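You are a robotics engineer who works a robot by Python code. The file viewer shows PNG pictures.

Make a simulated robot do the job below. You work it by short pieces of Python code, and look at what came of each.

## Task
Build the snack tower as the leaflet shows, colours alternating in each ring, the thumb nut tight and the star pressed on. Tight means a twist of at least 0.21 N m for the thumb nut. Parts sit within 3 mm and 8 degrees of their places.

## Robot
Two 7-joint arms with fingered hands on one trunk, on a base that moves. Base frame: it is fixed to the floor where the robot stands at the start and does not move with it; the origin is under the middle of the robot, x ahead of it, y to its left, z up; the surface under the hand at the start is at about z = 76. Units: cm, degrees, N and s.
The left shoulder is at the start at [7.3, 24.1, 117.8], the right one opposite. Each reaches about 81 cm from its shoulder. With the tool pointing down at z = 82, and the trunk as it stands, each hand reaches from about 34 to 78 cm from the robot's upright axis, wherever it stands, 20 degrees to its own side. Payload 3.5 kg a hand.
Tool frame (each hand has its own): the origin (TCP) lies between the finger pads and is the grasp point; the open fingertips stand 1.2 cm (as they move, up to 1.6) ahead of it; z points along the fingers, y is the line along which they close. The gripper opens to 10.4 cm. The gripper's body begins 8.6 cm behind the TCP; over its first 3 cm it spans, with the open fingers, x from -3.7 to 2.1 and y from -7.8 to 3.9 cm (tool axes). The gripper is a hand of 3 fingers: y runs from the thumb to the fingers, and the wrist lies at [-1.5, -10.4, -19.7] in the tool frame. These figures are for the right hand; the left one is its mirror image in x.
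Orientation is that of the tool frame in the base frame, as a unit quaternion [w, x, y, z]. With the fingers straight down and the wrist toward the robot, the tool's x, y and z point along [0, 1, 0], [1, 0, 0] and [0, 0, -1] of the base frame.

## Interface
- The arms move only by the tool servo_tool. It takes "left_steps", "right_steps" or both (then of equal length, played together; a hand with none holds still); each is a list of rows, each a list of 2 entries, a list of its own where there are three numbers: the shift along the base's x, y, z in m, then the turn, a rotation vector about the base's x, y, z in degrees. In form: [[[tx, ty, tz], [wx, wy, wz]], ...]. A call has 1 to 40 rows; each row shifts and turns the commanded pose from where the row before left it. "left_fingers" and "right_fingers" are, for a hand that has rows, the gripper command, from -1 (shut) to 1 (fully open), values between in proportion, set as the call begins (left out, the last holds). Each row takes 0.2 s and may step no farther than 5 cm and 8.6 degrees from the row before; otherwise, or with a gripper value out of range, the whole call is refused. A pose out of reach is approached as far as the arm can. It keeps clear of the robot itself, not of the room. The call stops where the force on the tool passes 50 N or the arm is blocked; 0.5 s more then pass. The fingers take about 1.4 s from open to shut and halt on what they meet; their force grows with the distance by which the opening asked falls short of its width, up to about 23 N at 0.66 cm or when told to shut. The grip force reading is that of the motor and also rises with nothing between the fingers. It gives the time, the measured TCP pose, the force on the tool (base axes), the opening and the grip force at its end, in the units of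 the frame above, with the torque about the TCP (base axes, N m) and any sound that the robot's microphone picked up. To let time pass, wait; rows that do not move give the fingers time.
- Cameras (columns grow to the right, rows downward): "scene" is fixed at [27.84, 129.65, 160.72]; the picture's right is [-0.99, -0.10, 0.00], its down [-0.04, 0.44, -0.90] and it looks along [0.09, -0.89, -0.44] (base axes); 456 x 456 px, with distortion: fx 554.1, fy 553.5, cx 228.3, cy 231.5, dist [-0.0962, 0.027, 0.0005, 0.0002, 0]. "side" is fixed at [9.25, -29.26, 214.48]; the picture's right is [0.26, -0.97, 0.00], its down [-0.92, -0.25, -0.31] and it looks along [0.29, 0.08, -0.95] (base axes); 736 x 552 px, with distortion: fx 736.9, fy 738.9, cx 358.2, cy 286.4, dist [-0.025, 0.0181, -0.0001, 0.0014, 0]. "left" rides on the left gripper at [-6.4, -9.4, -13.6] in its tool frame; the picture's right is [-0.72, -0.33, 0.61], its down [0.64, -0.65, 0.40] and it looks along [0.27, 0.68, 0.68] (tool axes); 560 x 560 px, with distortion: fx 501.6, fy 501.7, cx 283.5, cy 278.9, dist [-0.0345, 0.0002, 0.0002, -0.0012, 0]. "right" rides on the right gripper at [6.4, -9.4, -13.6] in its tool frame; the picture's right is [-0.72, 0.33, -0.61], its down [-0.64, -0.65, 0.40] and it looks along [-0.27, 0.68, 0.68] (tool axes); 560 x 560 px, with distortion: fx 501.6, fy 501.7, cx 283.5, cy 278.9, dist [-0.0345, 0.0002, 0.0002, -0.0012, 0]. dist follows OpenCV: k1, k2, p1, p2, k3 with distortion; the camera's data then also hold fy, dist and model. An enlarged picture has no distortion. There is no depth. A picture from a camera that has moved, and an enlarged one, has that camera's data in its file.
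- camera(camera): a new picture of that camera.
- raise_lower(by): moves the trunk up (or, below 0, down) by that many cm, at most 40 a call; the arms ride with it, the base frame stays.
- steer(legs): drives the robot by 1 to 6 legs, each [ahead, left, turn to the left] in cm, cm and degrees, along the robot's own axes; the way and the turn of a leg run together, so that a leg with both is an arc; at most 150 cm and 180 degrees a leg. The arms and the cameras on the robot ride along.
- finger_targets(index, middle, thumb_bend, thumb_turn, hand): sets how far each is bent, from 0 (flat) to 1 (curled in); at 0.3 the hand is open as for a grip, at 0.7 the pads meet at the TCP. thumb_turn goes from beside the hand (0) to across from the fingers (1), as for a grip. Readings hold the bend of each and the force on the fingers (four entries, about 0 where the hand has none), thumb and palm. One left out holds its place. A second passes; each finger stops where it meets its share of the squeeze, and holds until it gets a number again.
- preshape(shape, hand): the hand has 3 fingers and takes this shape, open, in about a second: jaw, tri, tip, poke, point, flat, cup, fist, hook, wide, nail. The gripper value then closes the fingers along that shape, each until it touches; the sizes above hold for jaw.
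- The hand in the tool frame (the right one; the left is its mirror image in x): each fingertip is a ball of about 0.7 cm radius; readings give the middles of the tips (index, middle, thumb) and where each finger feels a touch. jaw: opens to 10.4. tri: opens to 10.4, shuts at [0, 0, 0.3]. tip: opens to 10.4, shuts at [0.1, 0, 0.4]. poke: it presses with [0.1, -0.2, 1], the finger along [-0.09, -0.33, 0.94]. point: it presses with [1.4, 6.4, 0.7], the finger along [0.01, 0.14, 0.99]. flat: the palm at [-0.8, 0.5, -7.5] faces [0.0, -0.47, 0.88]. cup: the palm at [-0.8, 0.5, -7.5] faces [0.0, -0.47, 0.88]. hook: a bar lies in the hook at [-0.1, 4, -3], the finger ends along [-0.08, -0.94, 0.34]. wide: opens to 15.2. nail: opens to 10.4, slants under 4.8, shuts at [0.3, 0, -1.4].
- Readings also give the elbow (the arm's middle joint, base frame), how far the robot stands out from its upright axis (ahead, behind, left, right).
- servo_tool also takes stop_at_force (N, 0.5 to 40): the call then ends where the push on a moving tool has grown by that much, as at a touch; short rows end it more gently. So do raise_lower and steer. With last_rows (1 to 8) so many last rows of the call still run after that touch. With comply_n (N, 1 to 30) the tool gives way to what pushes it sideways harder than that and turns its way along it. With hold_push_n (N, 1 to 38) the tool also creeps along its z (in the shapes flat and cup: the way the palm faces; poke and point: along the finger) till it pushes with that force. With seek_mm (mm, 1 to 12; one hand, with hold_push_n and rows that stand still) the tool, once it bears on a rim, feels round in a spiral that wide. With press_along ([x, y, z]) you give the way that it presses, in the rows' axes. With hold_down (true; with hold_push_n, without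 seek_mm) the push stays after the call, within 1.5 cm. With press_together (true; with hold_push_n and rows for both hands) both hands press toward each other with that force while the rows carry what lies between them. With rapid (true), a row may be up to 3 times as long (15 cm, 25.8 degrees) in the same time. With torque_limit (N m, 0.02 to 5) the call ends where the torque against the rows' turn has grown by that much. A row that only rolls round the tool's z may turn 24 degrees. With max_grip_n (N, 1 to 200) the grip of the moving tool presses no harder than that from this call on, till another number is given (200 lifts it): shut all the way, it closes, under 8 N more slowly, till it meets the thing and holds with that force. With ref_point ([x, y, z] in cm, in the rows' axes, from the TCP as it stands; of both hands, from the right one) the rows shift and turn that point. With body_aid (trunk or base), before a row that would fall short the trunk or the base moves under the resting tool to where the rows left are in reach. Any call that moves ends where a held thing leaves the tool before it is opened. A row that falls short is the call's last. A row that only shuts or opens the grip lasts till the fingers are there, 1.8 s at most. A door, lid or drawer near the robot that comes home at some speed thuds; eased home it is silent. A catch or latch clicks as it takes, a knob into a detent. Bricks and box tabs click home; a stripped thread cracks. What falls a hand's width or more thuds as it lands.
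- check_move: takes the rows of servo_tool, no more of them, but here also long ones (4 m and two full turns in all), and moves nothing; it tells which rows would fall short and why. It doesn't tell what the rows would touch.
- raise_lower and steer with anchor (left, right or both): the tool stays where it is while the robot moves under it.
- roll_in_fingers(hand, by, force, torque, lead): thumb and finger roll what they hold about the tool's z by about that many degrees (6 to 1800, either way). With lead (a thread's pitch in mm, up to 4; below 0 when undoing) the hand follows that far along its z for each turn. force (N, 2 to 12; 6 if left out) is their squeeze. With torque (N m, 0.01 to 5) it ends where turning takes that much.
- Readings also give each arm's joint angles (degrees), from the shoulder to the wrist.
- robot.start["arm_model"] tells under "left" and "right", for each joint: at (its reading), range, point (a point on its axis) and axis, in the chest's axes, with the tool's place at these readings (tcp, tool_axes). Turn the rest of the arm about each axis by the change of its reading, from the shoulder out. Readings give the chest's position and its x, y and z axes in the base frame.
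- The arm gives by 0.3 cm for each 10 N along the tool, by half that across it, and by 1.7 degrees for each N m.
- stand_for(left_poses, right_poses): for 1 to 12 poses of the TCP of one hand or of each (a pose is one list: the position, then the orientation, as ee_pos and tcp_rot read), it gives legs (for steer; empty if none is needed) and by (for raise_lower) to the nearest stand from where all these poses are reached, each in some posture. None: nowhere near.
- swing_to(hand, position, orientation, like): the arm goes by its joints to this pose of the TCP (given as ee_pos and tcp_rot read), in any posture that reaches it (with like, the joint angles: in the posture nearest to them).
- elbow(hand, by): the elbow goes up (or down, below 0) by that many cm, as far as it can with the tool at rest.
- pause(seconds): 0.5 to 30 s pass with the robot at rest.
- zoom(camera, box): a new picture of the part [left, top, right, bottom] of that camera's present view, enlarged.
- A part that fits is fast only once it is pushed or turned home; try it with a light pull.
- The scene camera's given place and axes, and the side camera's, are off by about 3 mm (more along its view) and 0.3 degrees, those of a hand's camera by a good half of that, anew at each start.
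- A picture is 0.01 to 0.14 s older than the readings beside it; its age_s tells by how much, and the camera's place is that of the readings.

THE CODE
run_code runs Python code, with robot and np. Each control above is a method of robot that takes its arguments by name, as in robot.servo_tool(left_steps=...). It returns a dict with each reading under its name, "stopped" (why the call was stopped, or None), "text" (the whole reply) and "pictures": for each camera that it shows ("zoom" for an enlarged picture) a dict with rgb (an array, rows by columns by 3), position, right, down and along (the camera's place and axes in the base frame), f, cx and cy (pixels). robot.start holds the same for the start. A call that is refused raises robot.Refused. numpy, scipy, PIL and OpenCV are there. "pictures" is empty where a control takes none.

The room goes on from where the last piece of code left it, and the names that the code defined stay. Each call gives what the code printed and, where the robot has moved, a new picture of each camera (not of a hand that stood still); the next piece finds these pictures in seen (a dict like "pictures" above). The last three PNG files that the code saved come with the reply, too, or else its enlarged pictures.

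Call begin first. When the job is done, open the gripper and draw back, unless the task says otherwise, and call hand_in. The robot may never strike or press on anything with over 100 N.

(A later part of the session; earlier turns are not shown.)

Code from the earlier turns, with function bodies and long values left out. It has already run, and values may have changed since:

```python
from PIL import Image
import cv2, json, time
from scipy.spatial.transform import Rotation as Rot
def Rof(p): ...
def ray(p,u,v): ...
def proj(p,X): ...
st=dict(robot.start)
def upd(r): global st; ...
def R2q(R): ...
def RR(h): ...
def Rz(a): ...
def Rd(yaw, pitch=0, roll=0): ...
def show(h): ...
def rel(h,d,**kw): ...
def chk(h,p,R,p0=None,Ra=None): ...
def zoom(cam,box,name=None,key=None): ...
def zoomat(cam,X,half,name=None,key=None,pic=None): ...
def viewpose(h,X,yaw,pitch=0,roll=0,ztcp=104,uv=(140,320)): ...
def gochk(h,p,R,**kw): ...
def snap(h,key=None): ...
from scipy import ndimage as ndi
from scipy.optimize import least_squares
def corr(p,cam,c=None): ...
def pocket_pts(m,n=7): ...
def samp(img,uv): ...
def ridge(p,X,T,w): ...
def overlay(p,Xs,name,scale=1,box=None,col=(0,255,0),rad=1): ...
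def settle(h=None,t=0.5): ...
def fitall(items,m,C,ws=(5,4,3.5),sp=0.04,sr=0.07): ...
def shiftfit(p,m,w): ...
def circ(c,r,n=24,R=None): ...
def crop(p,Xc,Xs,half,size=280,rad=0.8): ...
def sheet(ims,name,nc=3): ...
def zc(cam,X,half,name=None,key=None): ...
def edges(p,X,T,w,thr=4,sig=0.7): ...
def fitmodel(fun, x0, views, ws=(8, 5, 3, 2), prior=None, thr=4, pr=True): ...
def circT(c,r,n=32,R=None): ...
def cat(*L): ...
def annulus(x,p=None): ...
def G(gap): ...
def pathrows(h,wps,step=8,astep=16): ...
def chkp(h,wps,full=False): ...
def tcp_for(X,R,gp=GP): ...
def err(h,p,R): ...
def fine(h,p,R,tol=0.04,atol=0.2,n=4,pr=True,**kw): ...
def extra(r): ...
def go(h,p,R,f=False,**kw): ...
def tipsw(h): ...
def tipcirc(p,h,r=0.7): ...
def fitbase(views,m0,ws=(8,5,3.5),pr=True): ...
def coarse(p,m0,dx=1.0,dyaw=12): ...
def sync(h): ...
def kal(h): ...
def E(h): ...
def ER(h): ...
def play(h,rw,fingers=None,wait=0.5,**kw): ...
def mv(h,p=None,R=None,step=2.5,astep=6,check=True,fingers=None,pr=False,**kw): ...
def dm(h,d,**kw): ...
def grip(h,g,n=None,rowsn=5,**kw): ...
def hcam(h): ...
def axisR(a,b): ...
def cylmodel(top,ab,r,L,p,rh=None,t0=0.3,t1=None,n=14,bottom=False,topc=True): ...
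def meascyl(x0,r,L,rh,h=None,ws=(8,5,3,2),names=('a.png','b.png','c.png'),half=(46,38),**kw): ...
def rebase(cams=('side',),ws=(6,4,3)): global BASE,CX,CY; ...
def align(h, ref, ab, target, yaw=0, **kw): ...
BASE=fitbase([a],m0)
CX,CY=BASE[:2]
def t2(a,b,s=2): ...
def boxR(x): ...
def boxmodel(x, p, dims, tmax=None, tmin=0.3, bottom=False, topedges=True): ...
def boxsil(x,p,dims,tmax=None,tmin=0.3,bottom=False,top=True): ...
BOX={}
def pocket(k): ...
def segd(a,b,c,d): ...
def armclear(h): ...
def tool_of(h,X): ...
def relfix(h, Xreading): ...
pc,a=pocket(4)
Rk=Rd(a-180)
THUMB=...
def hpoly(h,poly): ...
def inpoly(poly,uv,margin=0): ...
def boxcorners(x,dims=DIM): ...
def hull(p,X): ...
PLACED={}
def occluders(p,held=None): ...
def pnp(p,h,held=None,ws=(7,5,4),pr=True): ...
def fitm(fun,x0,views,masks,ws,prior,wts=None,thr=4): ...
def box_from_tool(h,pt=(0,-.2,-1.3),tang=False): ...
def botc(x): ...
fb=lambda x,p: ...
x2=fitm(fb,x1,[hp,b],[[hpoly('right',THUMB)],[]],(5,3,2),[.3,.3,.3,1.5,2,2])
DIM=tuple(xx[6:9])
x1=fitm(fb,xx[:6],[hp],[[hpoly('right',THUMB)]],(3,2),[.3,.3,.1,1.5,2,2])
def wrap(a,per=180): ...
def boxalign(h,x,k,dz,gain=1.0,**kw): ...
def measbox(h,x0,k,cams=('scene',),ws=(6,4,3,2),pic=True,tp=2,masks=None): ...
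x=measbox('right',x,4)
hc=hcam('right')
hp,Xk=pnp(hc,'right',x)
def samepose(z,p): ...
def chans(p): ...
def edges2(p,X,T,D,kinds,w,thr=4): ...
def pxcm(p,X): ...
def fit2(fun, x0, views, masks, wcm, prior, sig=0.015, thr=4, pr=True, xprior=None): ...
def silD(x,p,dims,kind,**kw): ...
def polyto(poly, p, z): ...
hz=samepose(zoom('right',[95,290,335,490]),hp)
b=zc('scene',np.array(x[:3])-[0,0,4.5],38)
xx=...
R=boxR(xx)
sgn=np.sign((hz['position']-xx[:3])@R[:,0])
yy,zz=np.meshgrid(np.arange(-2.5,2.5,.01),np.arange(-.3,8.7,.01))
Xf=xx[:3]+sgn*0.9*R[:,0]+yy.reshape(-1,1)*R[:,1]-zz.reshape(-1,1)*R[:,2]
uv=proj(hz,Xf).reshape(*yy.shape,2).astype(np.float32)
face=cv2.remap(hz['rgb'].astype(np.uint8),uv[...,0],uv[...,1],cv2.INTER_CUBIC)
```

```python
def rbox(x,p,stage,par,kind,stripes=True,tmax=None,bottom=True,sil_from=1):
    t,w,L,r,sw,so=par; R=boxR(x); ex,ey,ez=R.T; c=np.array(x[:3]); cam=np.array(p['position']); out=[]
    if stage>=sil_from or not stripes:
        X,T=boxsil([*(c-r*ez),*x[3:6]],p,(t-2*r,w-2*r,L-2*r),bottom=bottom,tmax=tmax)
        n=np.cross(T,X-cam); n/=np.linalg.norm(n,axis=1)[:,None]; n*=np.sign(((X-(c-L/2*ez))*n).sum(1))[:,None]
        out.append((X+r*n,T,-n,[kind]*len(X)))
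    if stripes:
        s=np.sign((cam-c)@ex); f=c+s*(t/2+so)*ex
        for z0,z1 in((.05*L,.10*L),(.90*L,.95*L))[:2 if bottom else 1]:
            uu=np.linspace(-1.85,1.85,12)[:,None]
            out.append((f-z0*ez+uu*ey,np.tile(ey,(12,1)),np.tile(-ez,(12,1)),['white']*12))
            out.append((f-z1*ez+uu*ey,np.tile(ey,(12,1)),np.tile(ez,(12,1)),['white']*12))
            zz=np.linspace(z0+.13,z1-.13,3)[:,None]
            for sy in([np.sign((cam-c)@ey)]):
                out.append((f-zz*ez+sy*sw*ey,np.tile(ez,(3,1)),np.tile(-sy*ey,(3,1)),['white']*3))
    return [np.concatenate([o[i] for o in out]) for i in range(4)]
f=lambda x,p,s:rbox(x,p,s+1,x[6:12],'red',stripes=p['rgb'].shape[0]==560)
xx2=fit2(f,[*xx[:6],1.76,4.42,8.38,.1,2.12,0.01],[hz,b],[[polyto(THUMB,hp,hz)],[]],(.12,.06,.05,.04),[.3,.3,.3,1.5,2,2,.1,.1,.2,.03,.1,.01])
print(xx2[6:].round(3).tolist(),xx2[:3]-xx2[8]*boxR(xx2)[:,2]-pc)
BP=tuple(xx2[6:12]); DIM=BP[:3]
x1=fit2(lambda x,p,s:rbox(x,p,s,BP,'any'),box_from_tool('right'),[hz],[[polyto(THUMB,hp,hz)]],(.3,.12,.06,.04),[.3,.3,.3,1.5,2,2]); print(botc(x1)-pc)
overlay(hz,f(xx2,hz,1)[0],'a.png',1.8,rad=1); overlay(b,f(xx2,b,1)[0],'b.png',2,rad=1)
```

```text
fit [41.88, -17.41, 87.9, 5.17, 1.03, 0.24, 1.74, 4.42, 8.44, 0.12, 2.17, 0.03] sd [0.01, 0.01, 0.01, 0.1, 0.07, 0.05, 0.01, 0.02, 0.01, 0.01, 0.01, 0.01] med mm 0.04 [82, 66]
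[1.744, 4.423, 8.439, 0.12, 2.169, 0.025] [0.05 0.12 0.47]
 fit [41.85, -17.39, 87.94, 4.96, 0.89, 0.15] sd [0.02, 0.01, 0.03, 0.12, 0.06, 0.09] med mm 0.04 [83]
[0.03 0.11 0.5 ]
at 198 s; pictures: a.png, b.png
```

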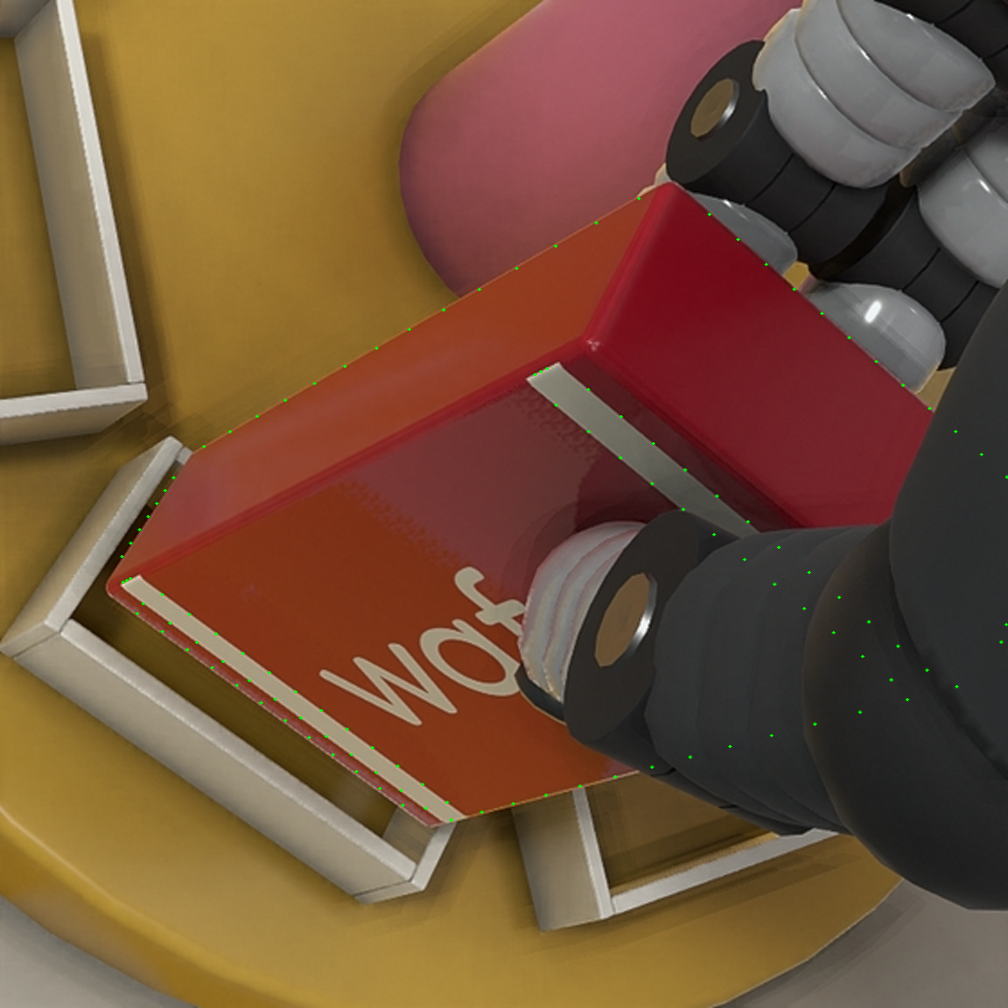

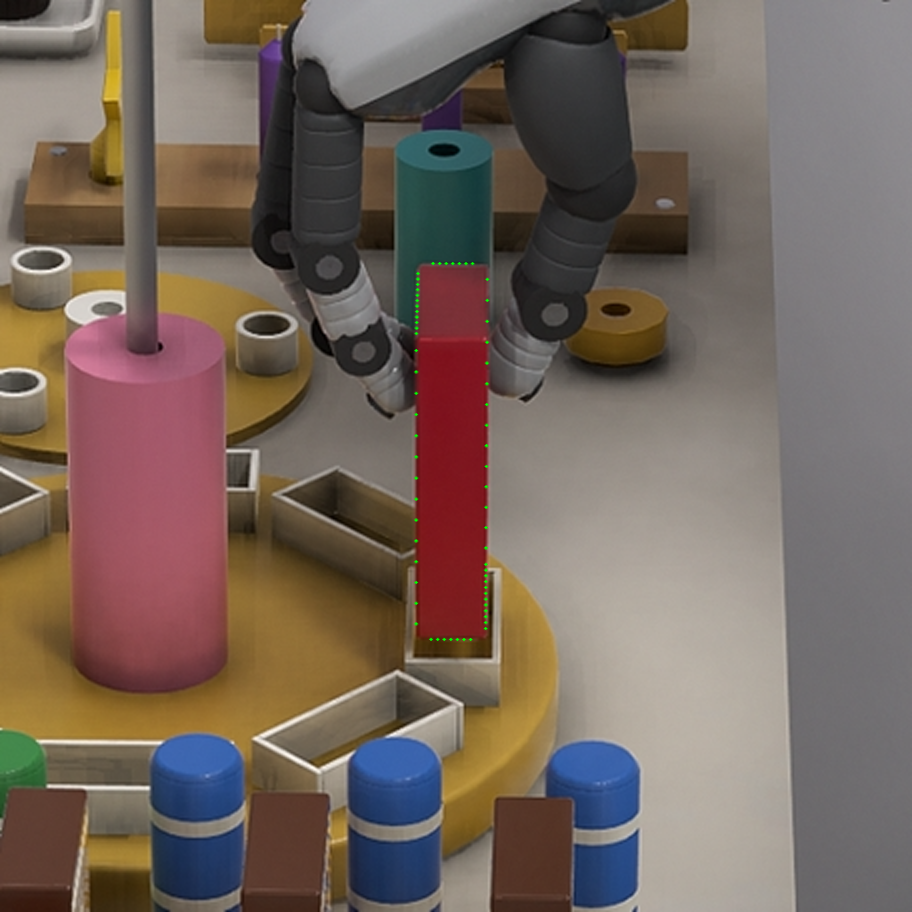

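```python
def hzoom(h,hp,box):
    b=list(box)
    if h=='left': b=[567-box[2],box[1],567-box[0],box[3]]
    return samepose(zoom(h,b),hp)
def measbox(h,x0,k,pic=True,wcm=(.3,.12,.06,.04),kind='any',name='m.png'):
    hc=hcam(h); hp,Xk=pnp(hc,h,x0); boxsil.vis={}
    hz=hzoom(h,hp,[95,270,335,510])
    f=lambda x,p,s:rbox(x,p,s,BP,kind)
    x=fit2(f,x0,[hz],[[polyto(hpoly(h,THUMB),hp,hz)]],wcm,[.3,.3,.3,1.5,2,2]); pc,a=pocket(k); d=botc(x)-pc
    print(' foot-pocket',d,'radial/tang',(Rz(a).T@d)[:2],'yaw err %.2f'%wrap(x[3]-a),'tilt',x[4:6])
    if pic: sheet([overlay(hz,np.concatenate([f(x,hz,1)[0],pocket_pts(BASE)[0][20*k:20*k+20]]),None,1.25,rad=.9),overlay(hp,Xk,None,1.25,rad=.9)],name,2)
    return x
x=boxalign('right',x1,4,0.25)
x=measbox('right',x,4)
```

```text
pnp [-0.03, 0.05, 0.1, -0.02, 0.04, 0.06] n 75 med px 0.10
 fit [41.74, -17.42, 87.76, 4.97, 0.02, -0.4] sd [0.02, 0.01, 0.03, 0.12, 0.06, 0.09] med mm 0.03 [83]
 foot-pocket [-0.   -0.04  0.32] radial/tang [0.   0.04] yaw err 0.15 tilt [ 0.02 -0.4 ]
at 199 s; pictures: scene, side, m.png
```

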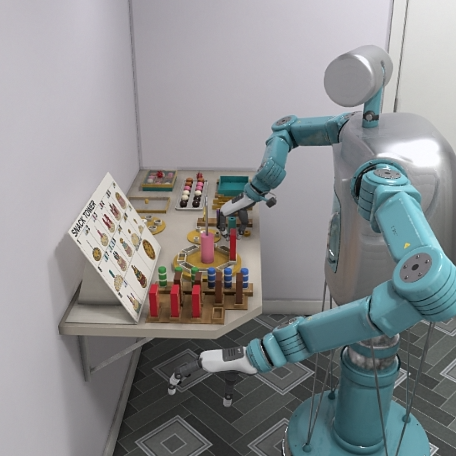

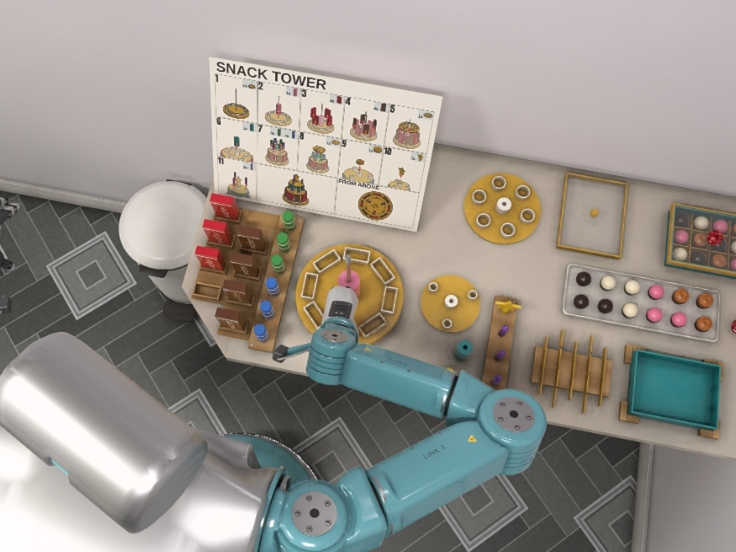

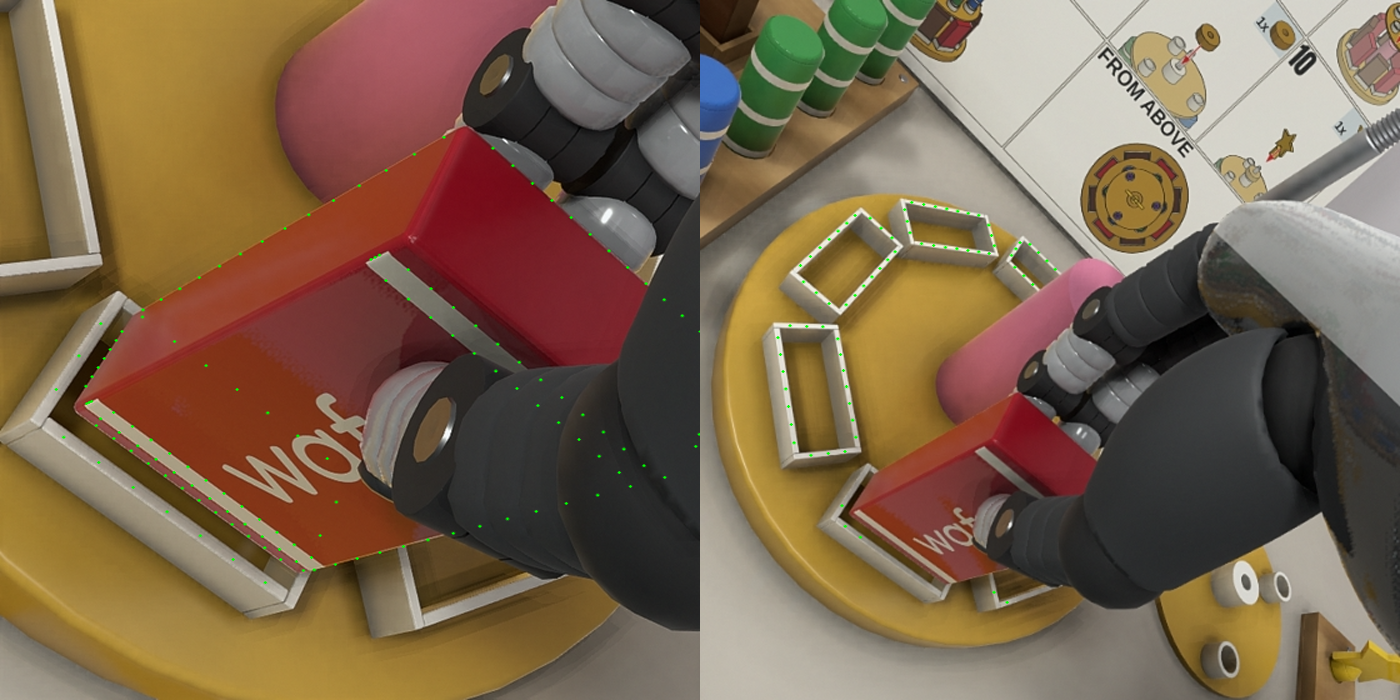

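```python
def extra(r):
    keys=('time_s','left_','right_','trunk travel','robot x','stands out','chest ','at ','right joints allow','left joints allow','stopped in row')
    for l in r['text'].split('\n'):
        if not l.startswith(keys): print('  >',l)
def insert(h,depth,F=3,over=0.25,step=0.1):
    z0=E(h)[2]; r=dm(h,[0,0,-(depth+over)],step=step,stop_at_force=F,check=False)
    went=z0-E(h)[2]; print(' went %.2f of %.2f'%(went,depth),'F',st[h+'_force'],'stop' if r['stopped'] else 'no stop'); return went
def checkplaced(k,name='a.png'):
    pc,a=pocket(k); x0=np.array([pc[0],pc[1],77.79+8.42,a,0,0]); boxsil.vis={}
    v=zc('side',x0[:3]-[0,0,3],46)
    x=fit2(lambda x,p,s:rbox([*x[:4],0,0],p,1,BP,'any',stripes=False,bottom=False,tmax=4),x0[:4],[v],[[]],(.25,.12,.06),[.3,.3,.001,2],pr=False)
    print(' placed',k,'top off',(x[:3]-x0[:3])[:2],'yaw',round(wrap(x[3]-a),2))
    if name: overlay(v,rbox([*x[:4],0,0],v,1,BP,'any',stripes=False,bottom=False,tmax=4)[0],name)
    return np.array([*x[:4],0,0])
need=botc(x)[2]-77.79
went=insert('right',need)
if went>need-0.3:
    grip('right',G(3.2),None,5)
    dm('right',[0,0,4],step=0.8,stop_at_force=4)
    dm('right',[0,0,7])
    PLACED[4]=np.array([*pocket(4)[0][:2],86.2,pocket(4)[1],0,0])
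```

```text
STOP: stopped in row 18 (right hand): the force on the tool changed by as much as was asked; the commanded pose now lies on the row's line, as far along as the tool got F [0.1, 0.0, 0.3]
 went 1.60 of 1.53 F [-0.3, -0.3, 1.3] stop
gap 3.16 grip 0.1 ff [0.0, 0.0, 0.1, 0.0, 0.0, 0.0] tips [[0.85, 2.32, 0.45], [-0.78, 2.29, 0.39], [0.07, -2.38, 0.28]] F [0.5, 0.1, 0.6]
at 211 s; pictures: scene, right, side
```

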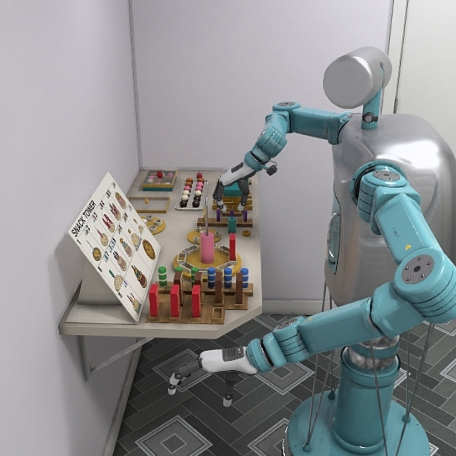

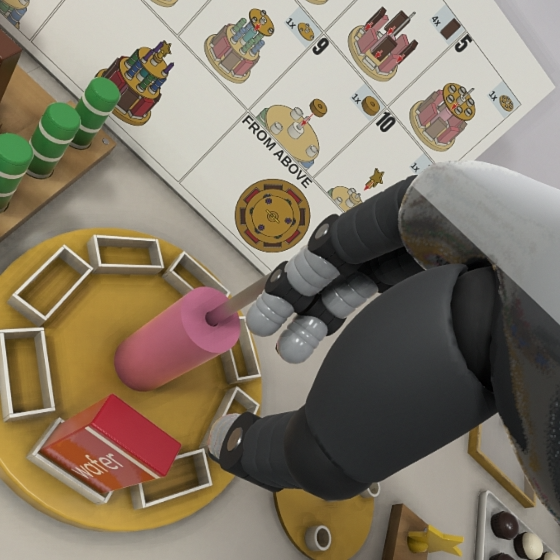

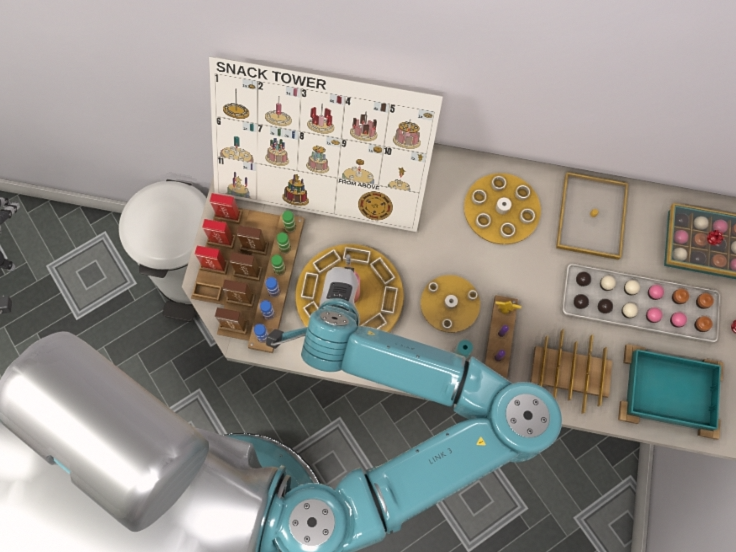

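```python
def pickbox(h,key,yaw=3.9,zhover=87.2,up=94.3):
    b=BOX[key]; R=Rd(yaw)
    mv(h,[b[0],b[1],max(E(h)[2],94)],R,fingers=G(3.3))
    mv(h,[b[0],b[1],zhover],R,step=1.5); armclear(h)
    hp=hcam(h); hz=hzoom(h,hp,[75,290,335,550]); boxsil.vis={}
    f=lambda x,p,s:rbox([*x[:4],0,0],p,s+1,BP,'any',bottom=False,tmax=6)
    x0=np.array([b[0],b[1],84.6,3.9])
    x=fit2(f,x0,[hz],[[polyto(hpoly(h,THUMB+[-8,18]),hp,hz),polyto(hpoly(h,THUMB),hp,hz)]],(.3,.15,.07,.05),[.3,.3,.1,.7])
    overlay(hz,f(x,hz,1)[0],'a.png',1.2); print(' off',x-x0)
    if np.abs(x[:3]-x0[:3]).max()>0.45: raise RuntimeError('fit far off')
    t=relfix(h,x[:3])
    r=mv(h,t+[0,0,-1.3]+0.18*R[:,1],R,step=0.6,stop_at_force=4)
    if r['stopped']: raise RuntimeError('touch on the way down')
    grip(h,-1,8,7)
    if not 1.0<st[h+'_finger_gap']<1.8: raise RuntimeError('odd gap')
    r=dm(h,[0,0,2],step=0.4,stop_at_force=6)
    if r['stopped']: raise RuntimeError('stuck')
    mv(h,[E(h)[0],E(h)[1],up],step=1.5,pr=True)
mv('right',[41.5,-3,96],Rd(3.9))
pickbox('right','r1')
pc,a=pocket(6); Rk=Rd(a-180)
w=[([48.6,8,109],Rd(10)),([50,-12,109],Rd(55)),([pc[0],pc[1]-1,108],Rk),([pc[0],pc[1],92],Rk),([pc[0],pc[1],84.6],Rk)]
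print(chkp('right',w))
```

```text
right wrist [ 38.   9. 107.] elbow [ 36. -19. 110.] forearm-rod 16.7 J [82.4, -4.1, -93.2, 86.1, 37.1, -85.9, 89.5]
 fit [48.64, 10.69, 84.83, 4.12] sd [0.02, 0.01, 0.04, 0.2] med mm 0.03 [40]
 off [ 0.06 -0.04  0.23  0.22]
gap 1.37 grip 8.4 ff [3.8, 4.1, 0.0, 0.0, 7.7, 0.0] tips [[0.87, 1.22, 0.4], [-0.69, 1.27, 0.37], [-0.05, -1.46, 0.32]] F [0.6, 0.0, -0.1]
right t 226.4 pos [48.81 10.61 94.4 ] yaw 3.9 z [-0.003, -0.0, -1.0] F [-0.1, 0.7, -1.0] T [-0.03, 0.02, -0.02] gap 1.37 grip 7.6 stopped None
(True, 'every row is in reach')
at 226 s; pictures: scene, right, side, a.png
```

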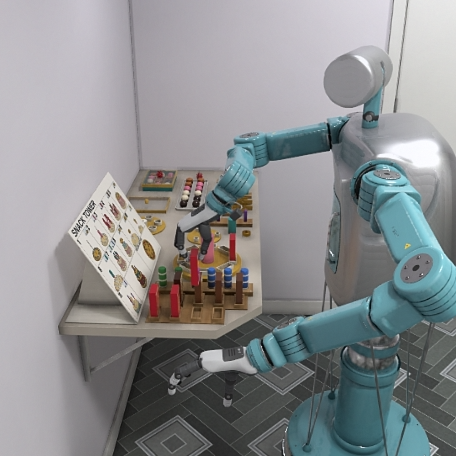

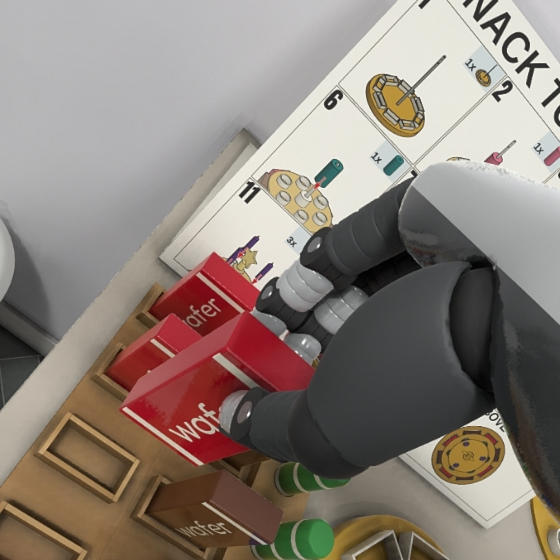

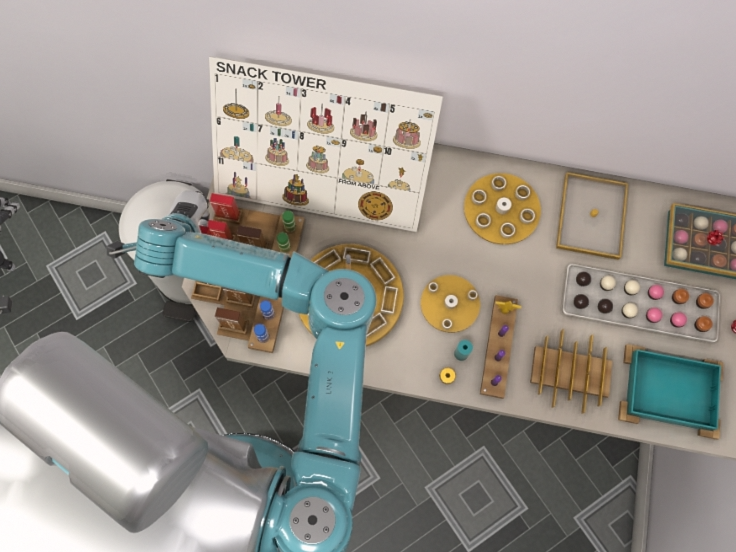

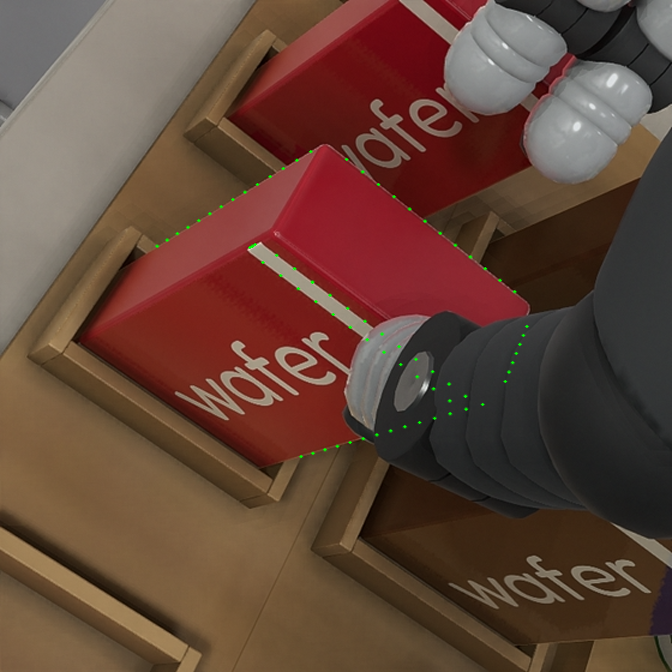

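```python
def basecheck():
    global BASE,CX,CY
    v=zc('side',[CX,CY,78.5],60); X,T=pocket_pts(BASE); u0=proj(v,X); keep=np.ones(len(X),bool)
    for H in occluders(v): keep&=~inpoly(H,u0,5)
    uv,n,ok=ridge(v,X,T,4); ok&=keep; e=((u0-uv)*n).sum(1)[ok]
    print(' base check: n',ok.sum(),'of',keep.sum(),'med px %.2f'%np.median(abs(e)))
    if ok.sum()<25 or np.median(abs(e))>0.6: raise RuntimeError('base may have moved')
def hover(h,k,Rk,dz=1.2,tang=False):
    pc,a=pocket(k)
    mv(h,pc+[0,0,dz+7.1]+0.18*Rk[:,1],Rk,step=1.5); armclear(h)
def settlebox(h,k,x0=None,n=3,**kw):
    x=measbox(h,box_from_tool(h,(0,-.15,-1.3)) if x0 is None else x0,k,**kw)
    for i in range(n):
        x=boxalign(h,x,k,0.3); x=measbox(h,x,k,**kw); pc,a=pocket(k); d=botc(x)-pc
        if np.linalg.norm(d[:2])<0.065 and abs(wrap(x[3]-a))<0.7 and np.abs(x[4:6]).max()<0.9: return x,True
    return x,False
for p,R in w[:3]: mv('right',p,R)
basecheck()
hover('right',6,Rk)
x,ok=settlebox('right',6); print(ok)
```

```text
base check: n 139 of 140 med px 0.05
right wrist [ 52. -34. 107.] elbow [ 26. -45. 107.] forearm-rod 19.7 J [66.6, 48.6, -60.0, 82.0, 103.4, -78.1, -70.3]
pnp [-0.02, 0.07, -0.02, 0.0, -0.02, -0.03] n 51 med px 0.06
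 fit [50.12, -24.35, 88.61, 95.01, -1.87, 1.5] sd [0.01, 0.03, 0.04, 0.14, 0.11, 0.08] med mm 0.04 [67]
 foot-pocket [-0.33 -0.13  1.18] radial/tang [ 0.1  -0.34] yaw err 0.19 tilt [-1.87  1.5 ]
pnp [-0.07, 0.07, -0.04, -0.0, 0.01, -0.01] n 50 med px 0.06
 fit [50.28, -24.43, 87.67, 96.27, -0.76, -0.33] sd [0.01, 0.02, 0.03, 0.13, 0.09, 0.07] med mm 0.05 [86]
 foot-pocket [ 0.1  -0.05  0.23] radial/tang [0.06 0.09] yaw err 1.45 tilt [-0.76 -0.33]
pnp [-0.06, -0.02, 0.02, -0.08, 0.02, 0.02] n 50 med px 0.06
 fit [50.26, -24.5, 87.73, 95.16, 0.07, -0.04] sd [0.01, 0.02, 0.03, 0.13, 0.09, 0.07] med mm 0.04 [86]
 foot-pocket [ 0.04 -0.    0.29] radial/tang [0.   0.04] yaw err 0.34 tilt [ 0.07 -0.04]
True
at 240 s; pictures: scene, right, side, m.png
```

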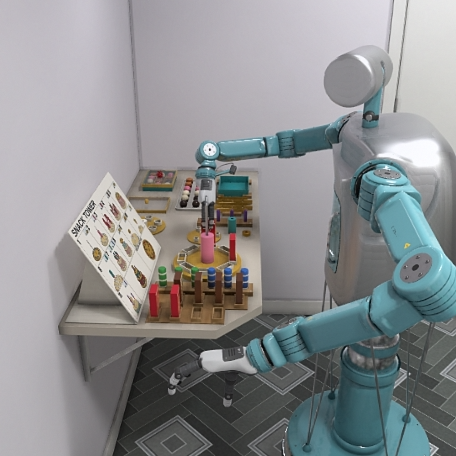

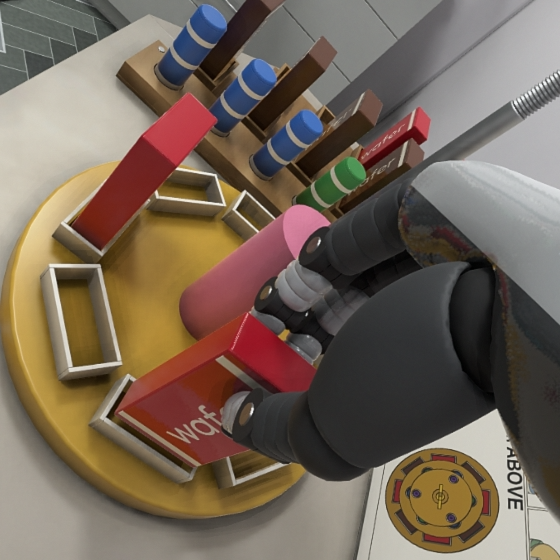

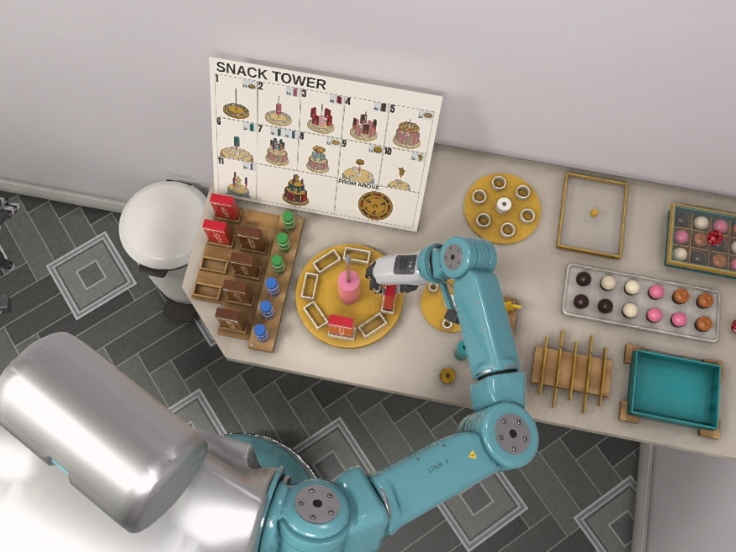

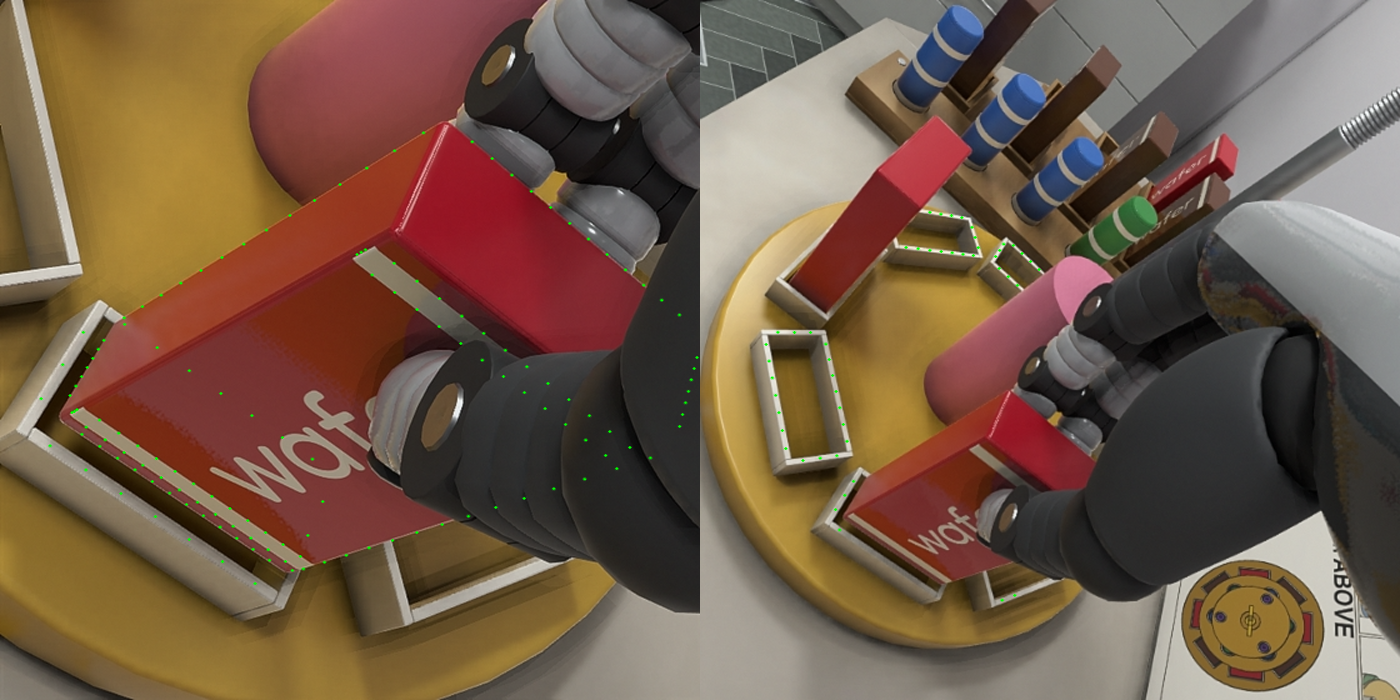

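```python
def putbox(h,k,x,gap=3.2,back=2.0,up=103):
    need=botc(x)[2]-77.79; went=insert(h,need)
    if went<need-0.35: raise RuntimeError('not seated')
    grip(h,G(gap),None,5)
    r=dm(h,[0,0,3],step=0.8,stop_at_force=4)
    if r['stopped']: raise RuntimeError('touch on lift')
    PLACED[k]=np.array([*pocket(k)[0][:2],86.2,pocket(k)[1],0,0])
    pc,a=pocket(k); out=Rz(a)@[back,0,0]
    mv(h,[E(h)[0]+out[0],E(h)[1]+out[1],up])
putbox('right',6,x)
mv('right',[48,-48,103],Rd(45))
checkplaced(4,None); checkplaced(6)
for yaw,pi,ro in [(-45,0,0),(-90,0,0),(-125,-5,0),(-45,-20,0),(0,-20,0),(-20,-20,-25)]:
    p,R=viewpose('left',[CX,CY,79],yaw,pi,ro,ztcp=105)
    print(yaw,pi,ro,p,chkp('left',[([45,35,105],Rd(-10,10)),([48,5,107],Rd(-40)),(p,R)]))
```

```text
STOP: stopped in row 18 (right hand): the force on the tool changed by as much as was asked; the commanded pose now lies on the row's line, as far along as the tool got F [-0.5, 0.0, 1.3]
 went 1.55 of 1.50 F [-0.6, 1.0, 1.6] stop
gap 3.15 grip 0.0 ff [0.0, 0.1, 0.0, 0.1, 0.0, 0.1] tips [[0.88, 2.3, 0.31], [-0.88, 2.32, 0.35], [-0.05, -2.4, 0.35]] F [1.2, 0.1, -0.4]
 placed 4 top off [0.06 0.03] yaw -0.03
 placed 6 top off [-0.07  0.02] yaw -1.91
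-45 0 0 [ 40.27  -5.72 105.  ] (True, 'every row is in reach')
-90 0 0 [ 50.77  -2.36 105.  ] (True, 'every row is in reach')
-125 -5 0 [ 57.26  -8.09 105.  ] (False, 'left hand would fall short: row 14 (row 14: the arm is stretched; short by 2.3 cm and 12.0 degrees; no clear posture reaches the last pose from here; it does with the base 10.0 cm ahead and 0.0 to the left; it does with the tool turned by [5.0, -29.0, -2.0] degrees about the base axes; with body_aid the robot looks for a place from which the rows are in reach) idx [4, 8, 14]')
-45 -20 0 [ 47.9 -12.8 105. ] (True, 'every row is in reach')
0 -20 0 [ 45.62 -15.13 105.  ] (True, 'every row is in reach')
-20 -20 -25 [ 48.49  -3.64 105.  ] (True, 'every row is in reach')
at 254 s; pictures: scene, right, side, a.png
```

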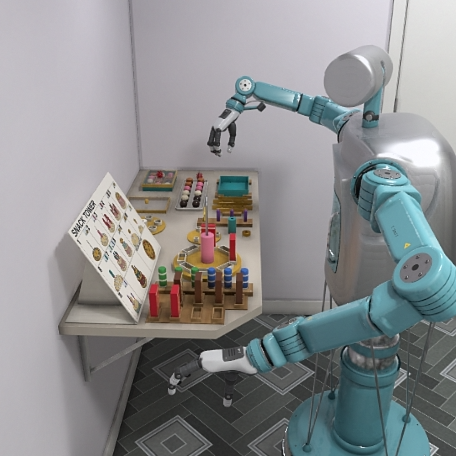

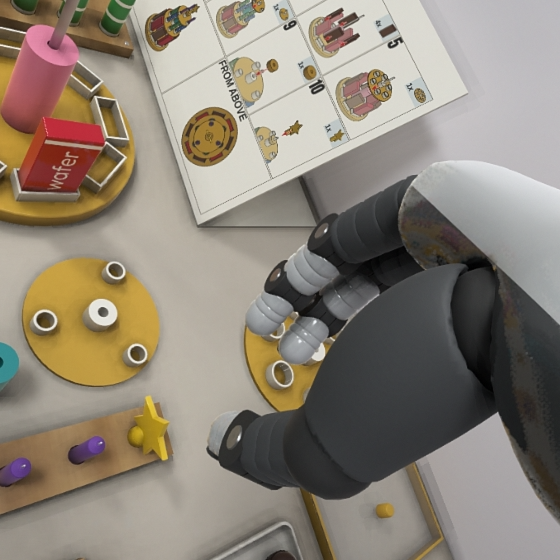

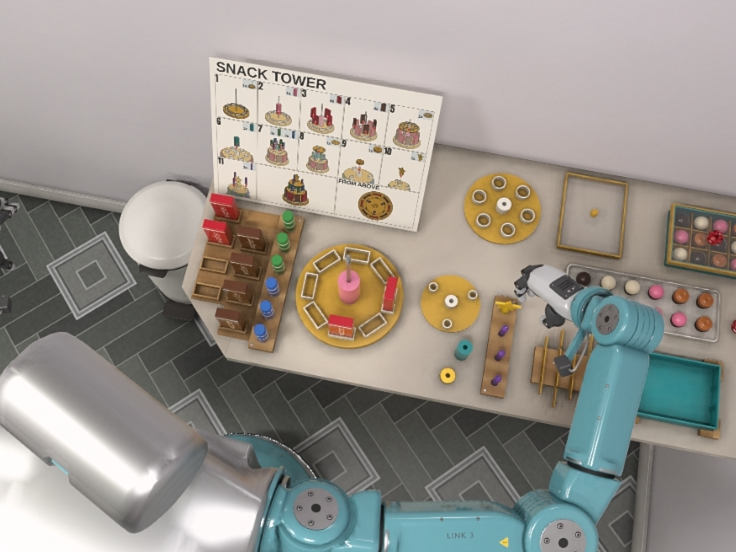

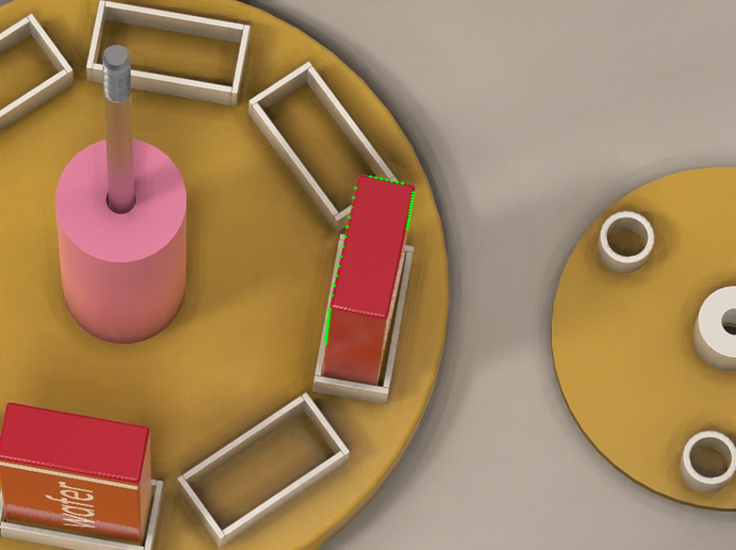

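```python
upd(robot.preshape(shape='tri',hand='left')); settle(); sync('left')
mv('left',[45,35,105],Rd(-10,10),fingers=G(2.0))
mv('left',[48,5,107],Rd(-40))
CALL=[]
for yaw,pi,ro in [(-45,0,0),(-90,0,0),(-20,-20,-25),(-45,-20,0),(0,-20,0)]:
    p,R=viewpose('left',[CX,CY,79],yaw,pi,ro,ztcp=106)
    mv('left',p,R); CALL.append(snap('left'))
mv('left',[48,5,107],Rd(-40))
sheet([c['rgb'].astype(np.uint8) for c in CALL],'m.png',3)
def pose(p,R): return [*map(float,p),*R2q(R)]
def pk_pose(k,hd,z): return pose([*pocket(k)[0][:2],z],Rd(hd))
r=robot.stand_for(left_poses=[pk_pose(0,-85.2,85),pk_pose(0,-85.2,97),pk_pose(1,-130.2,85),pk_pose(1,-130.2,97),pose([*BOX['r3'][:2],83],Rd(-86))]); print(r['text'])
r=robot.stand_for(right_poses=[pk_pose(7,139.8,85),pk_pose(7,139.8,97)]); print(r['text'])
```

```text
legs: [[15.0, -7.5, 0.0]]
by: 0.0
legs: [[15.0, 0.0, 0.0]]
by: 0.0
at 278 s; pictures: scene, left, side, m.png
```

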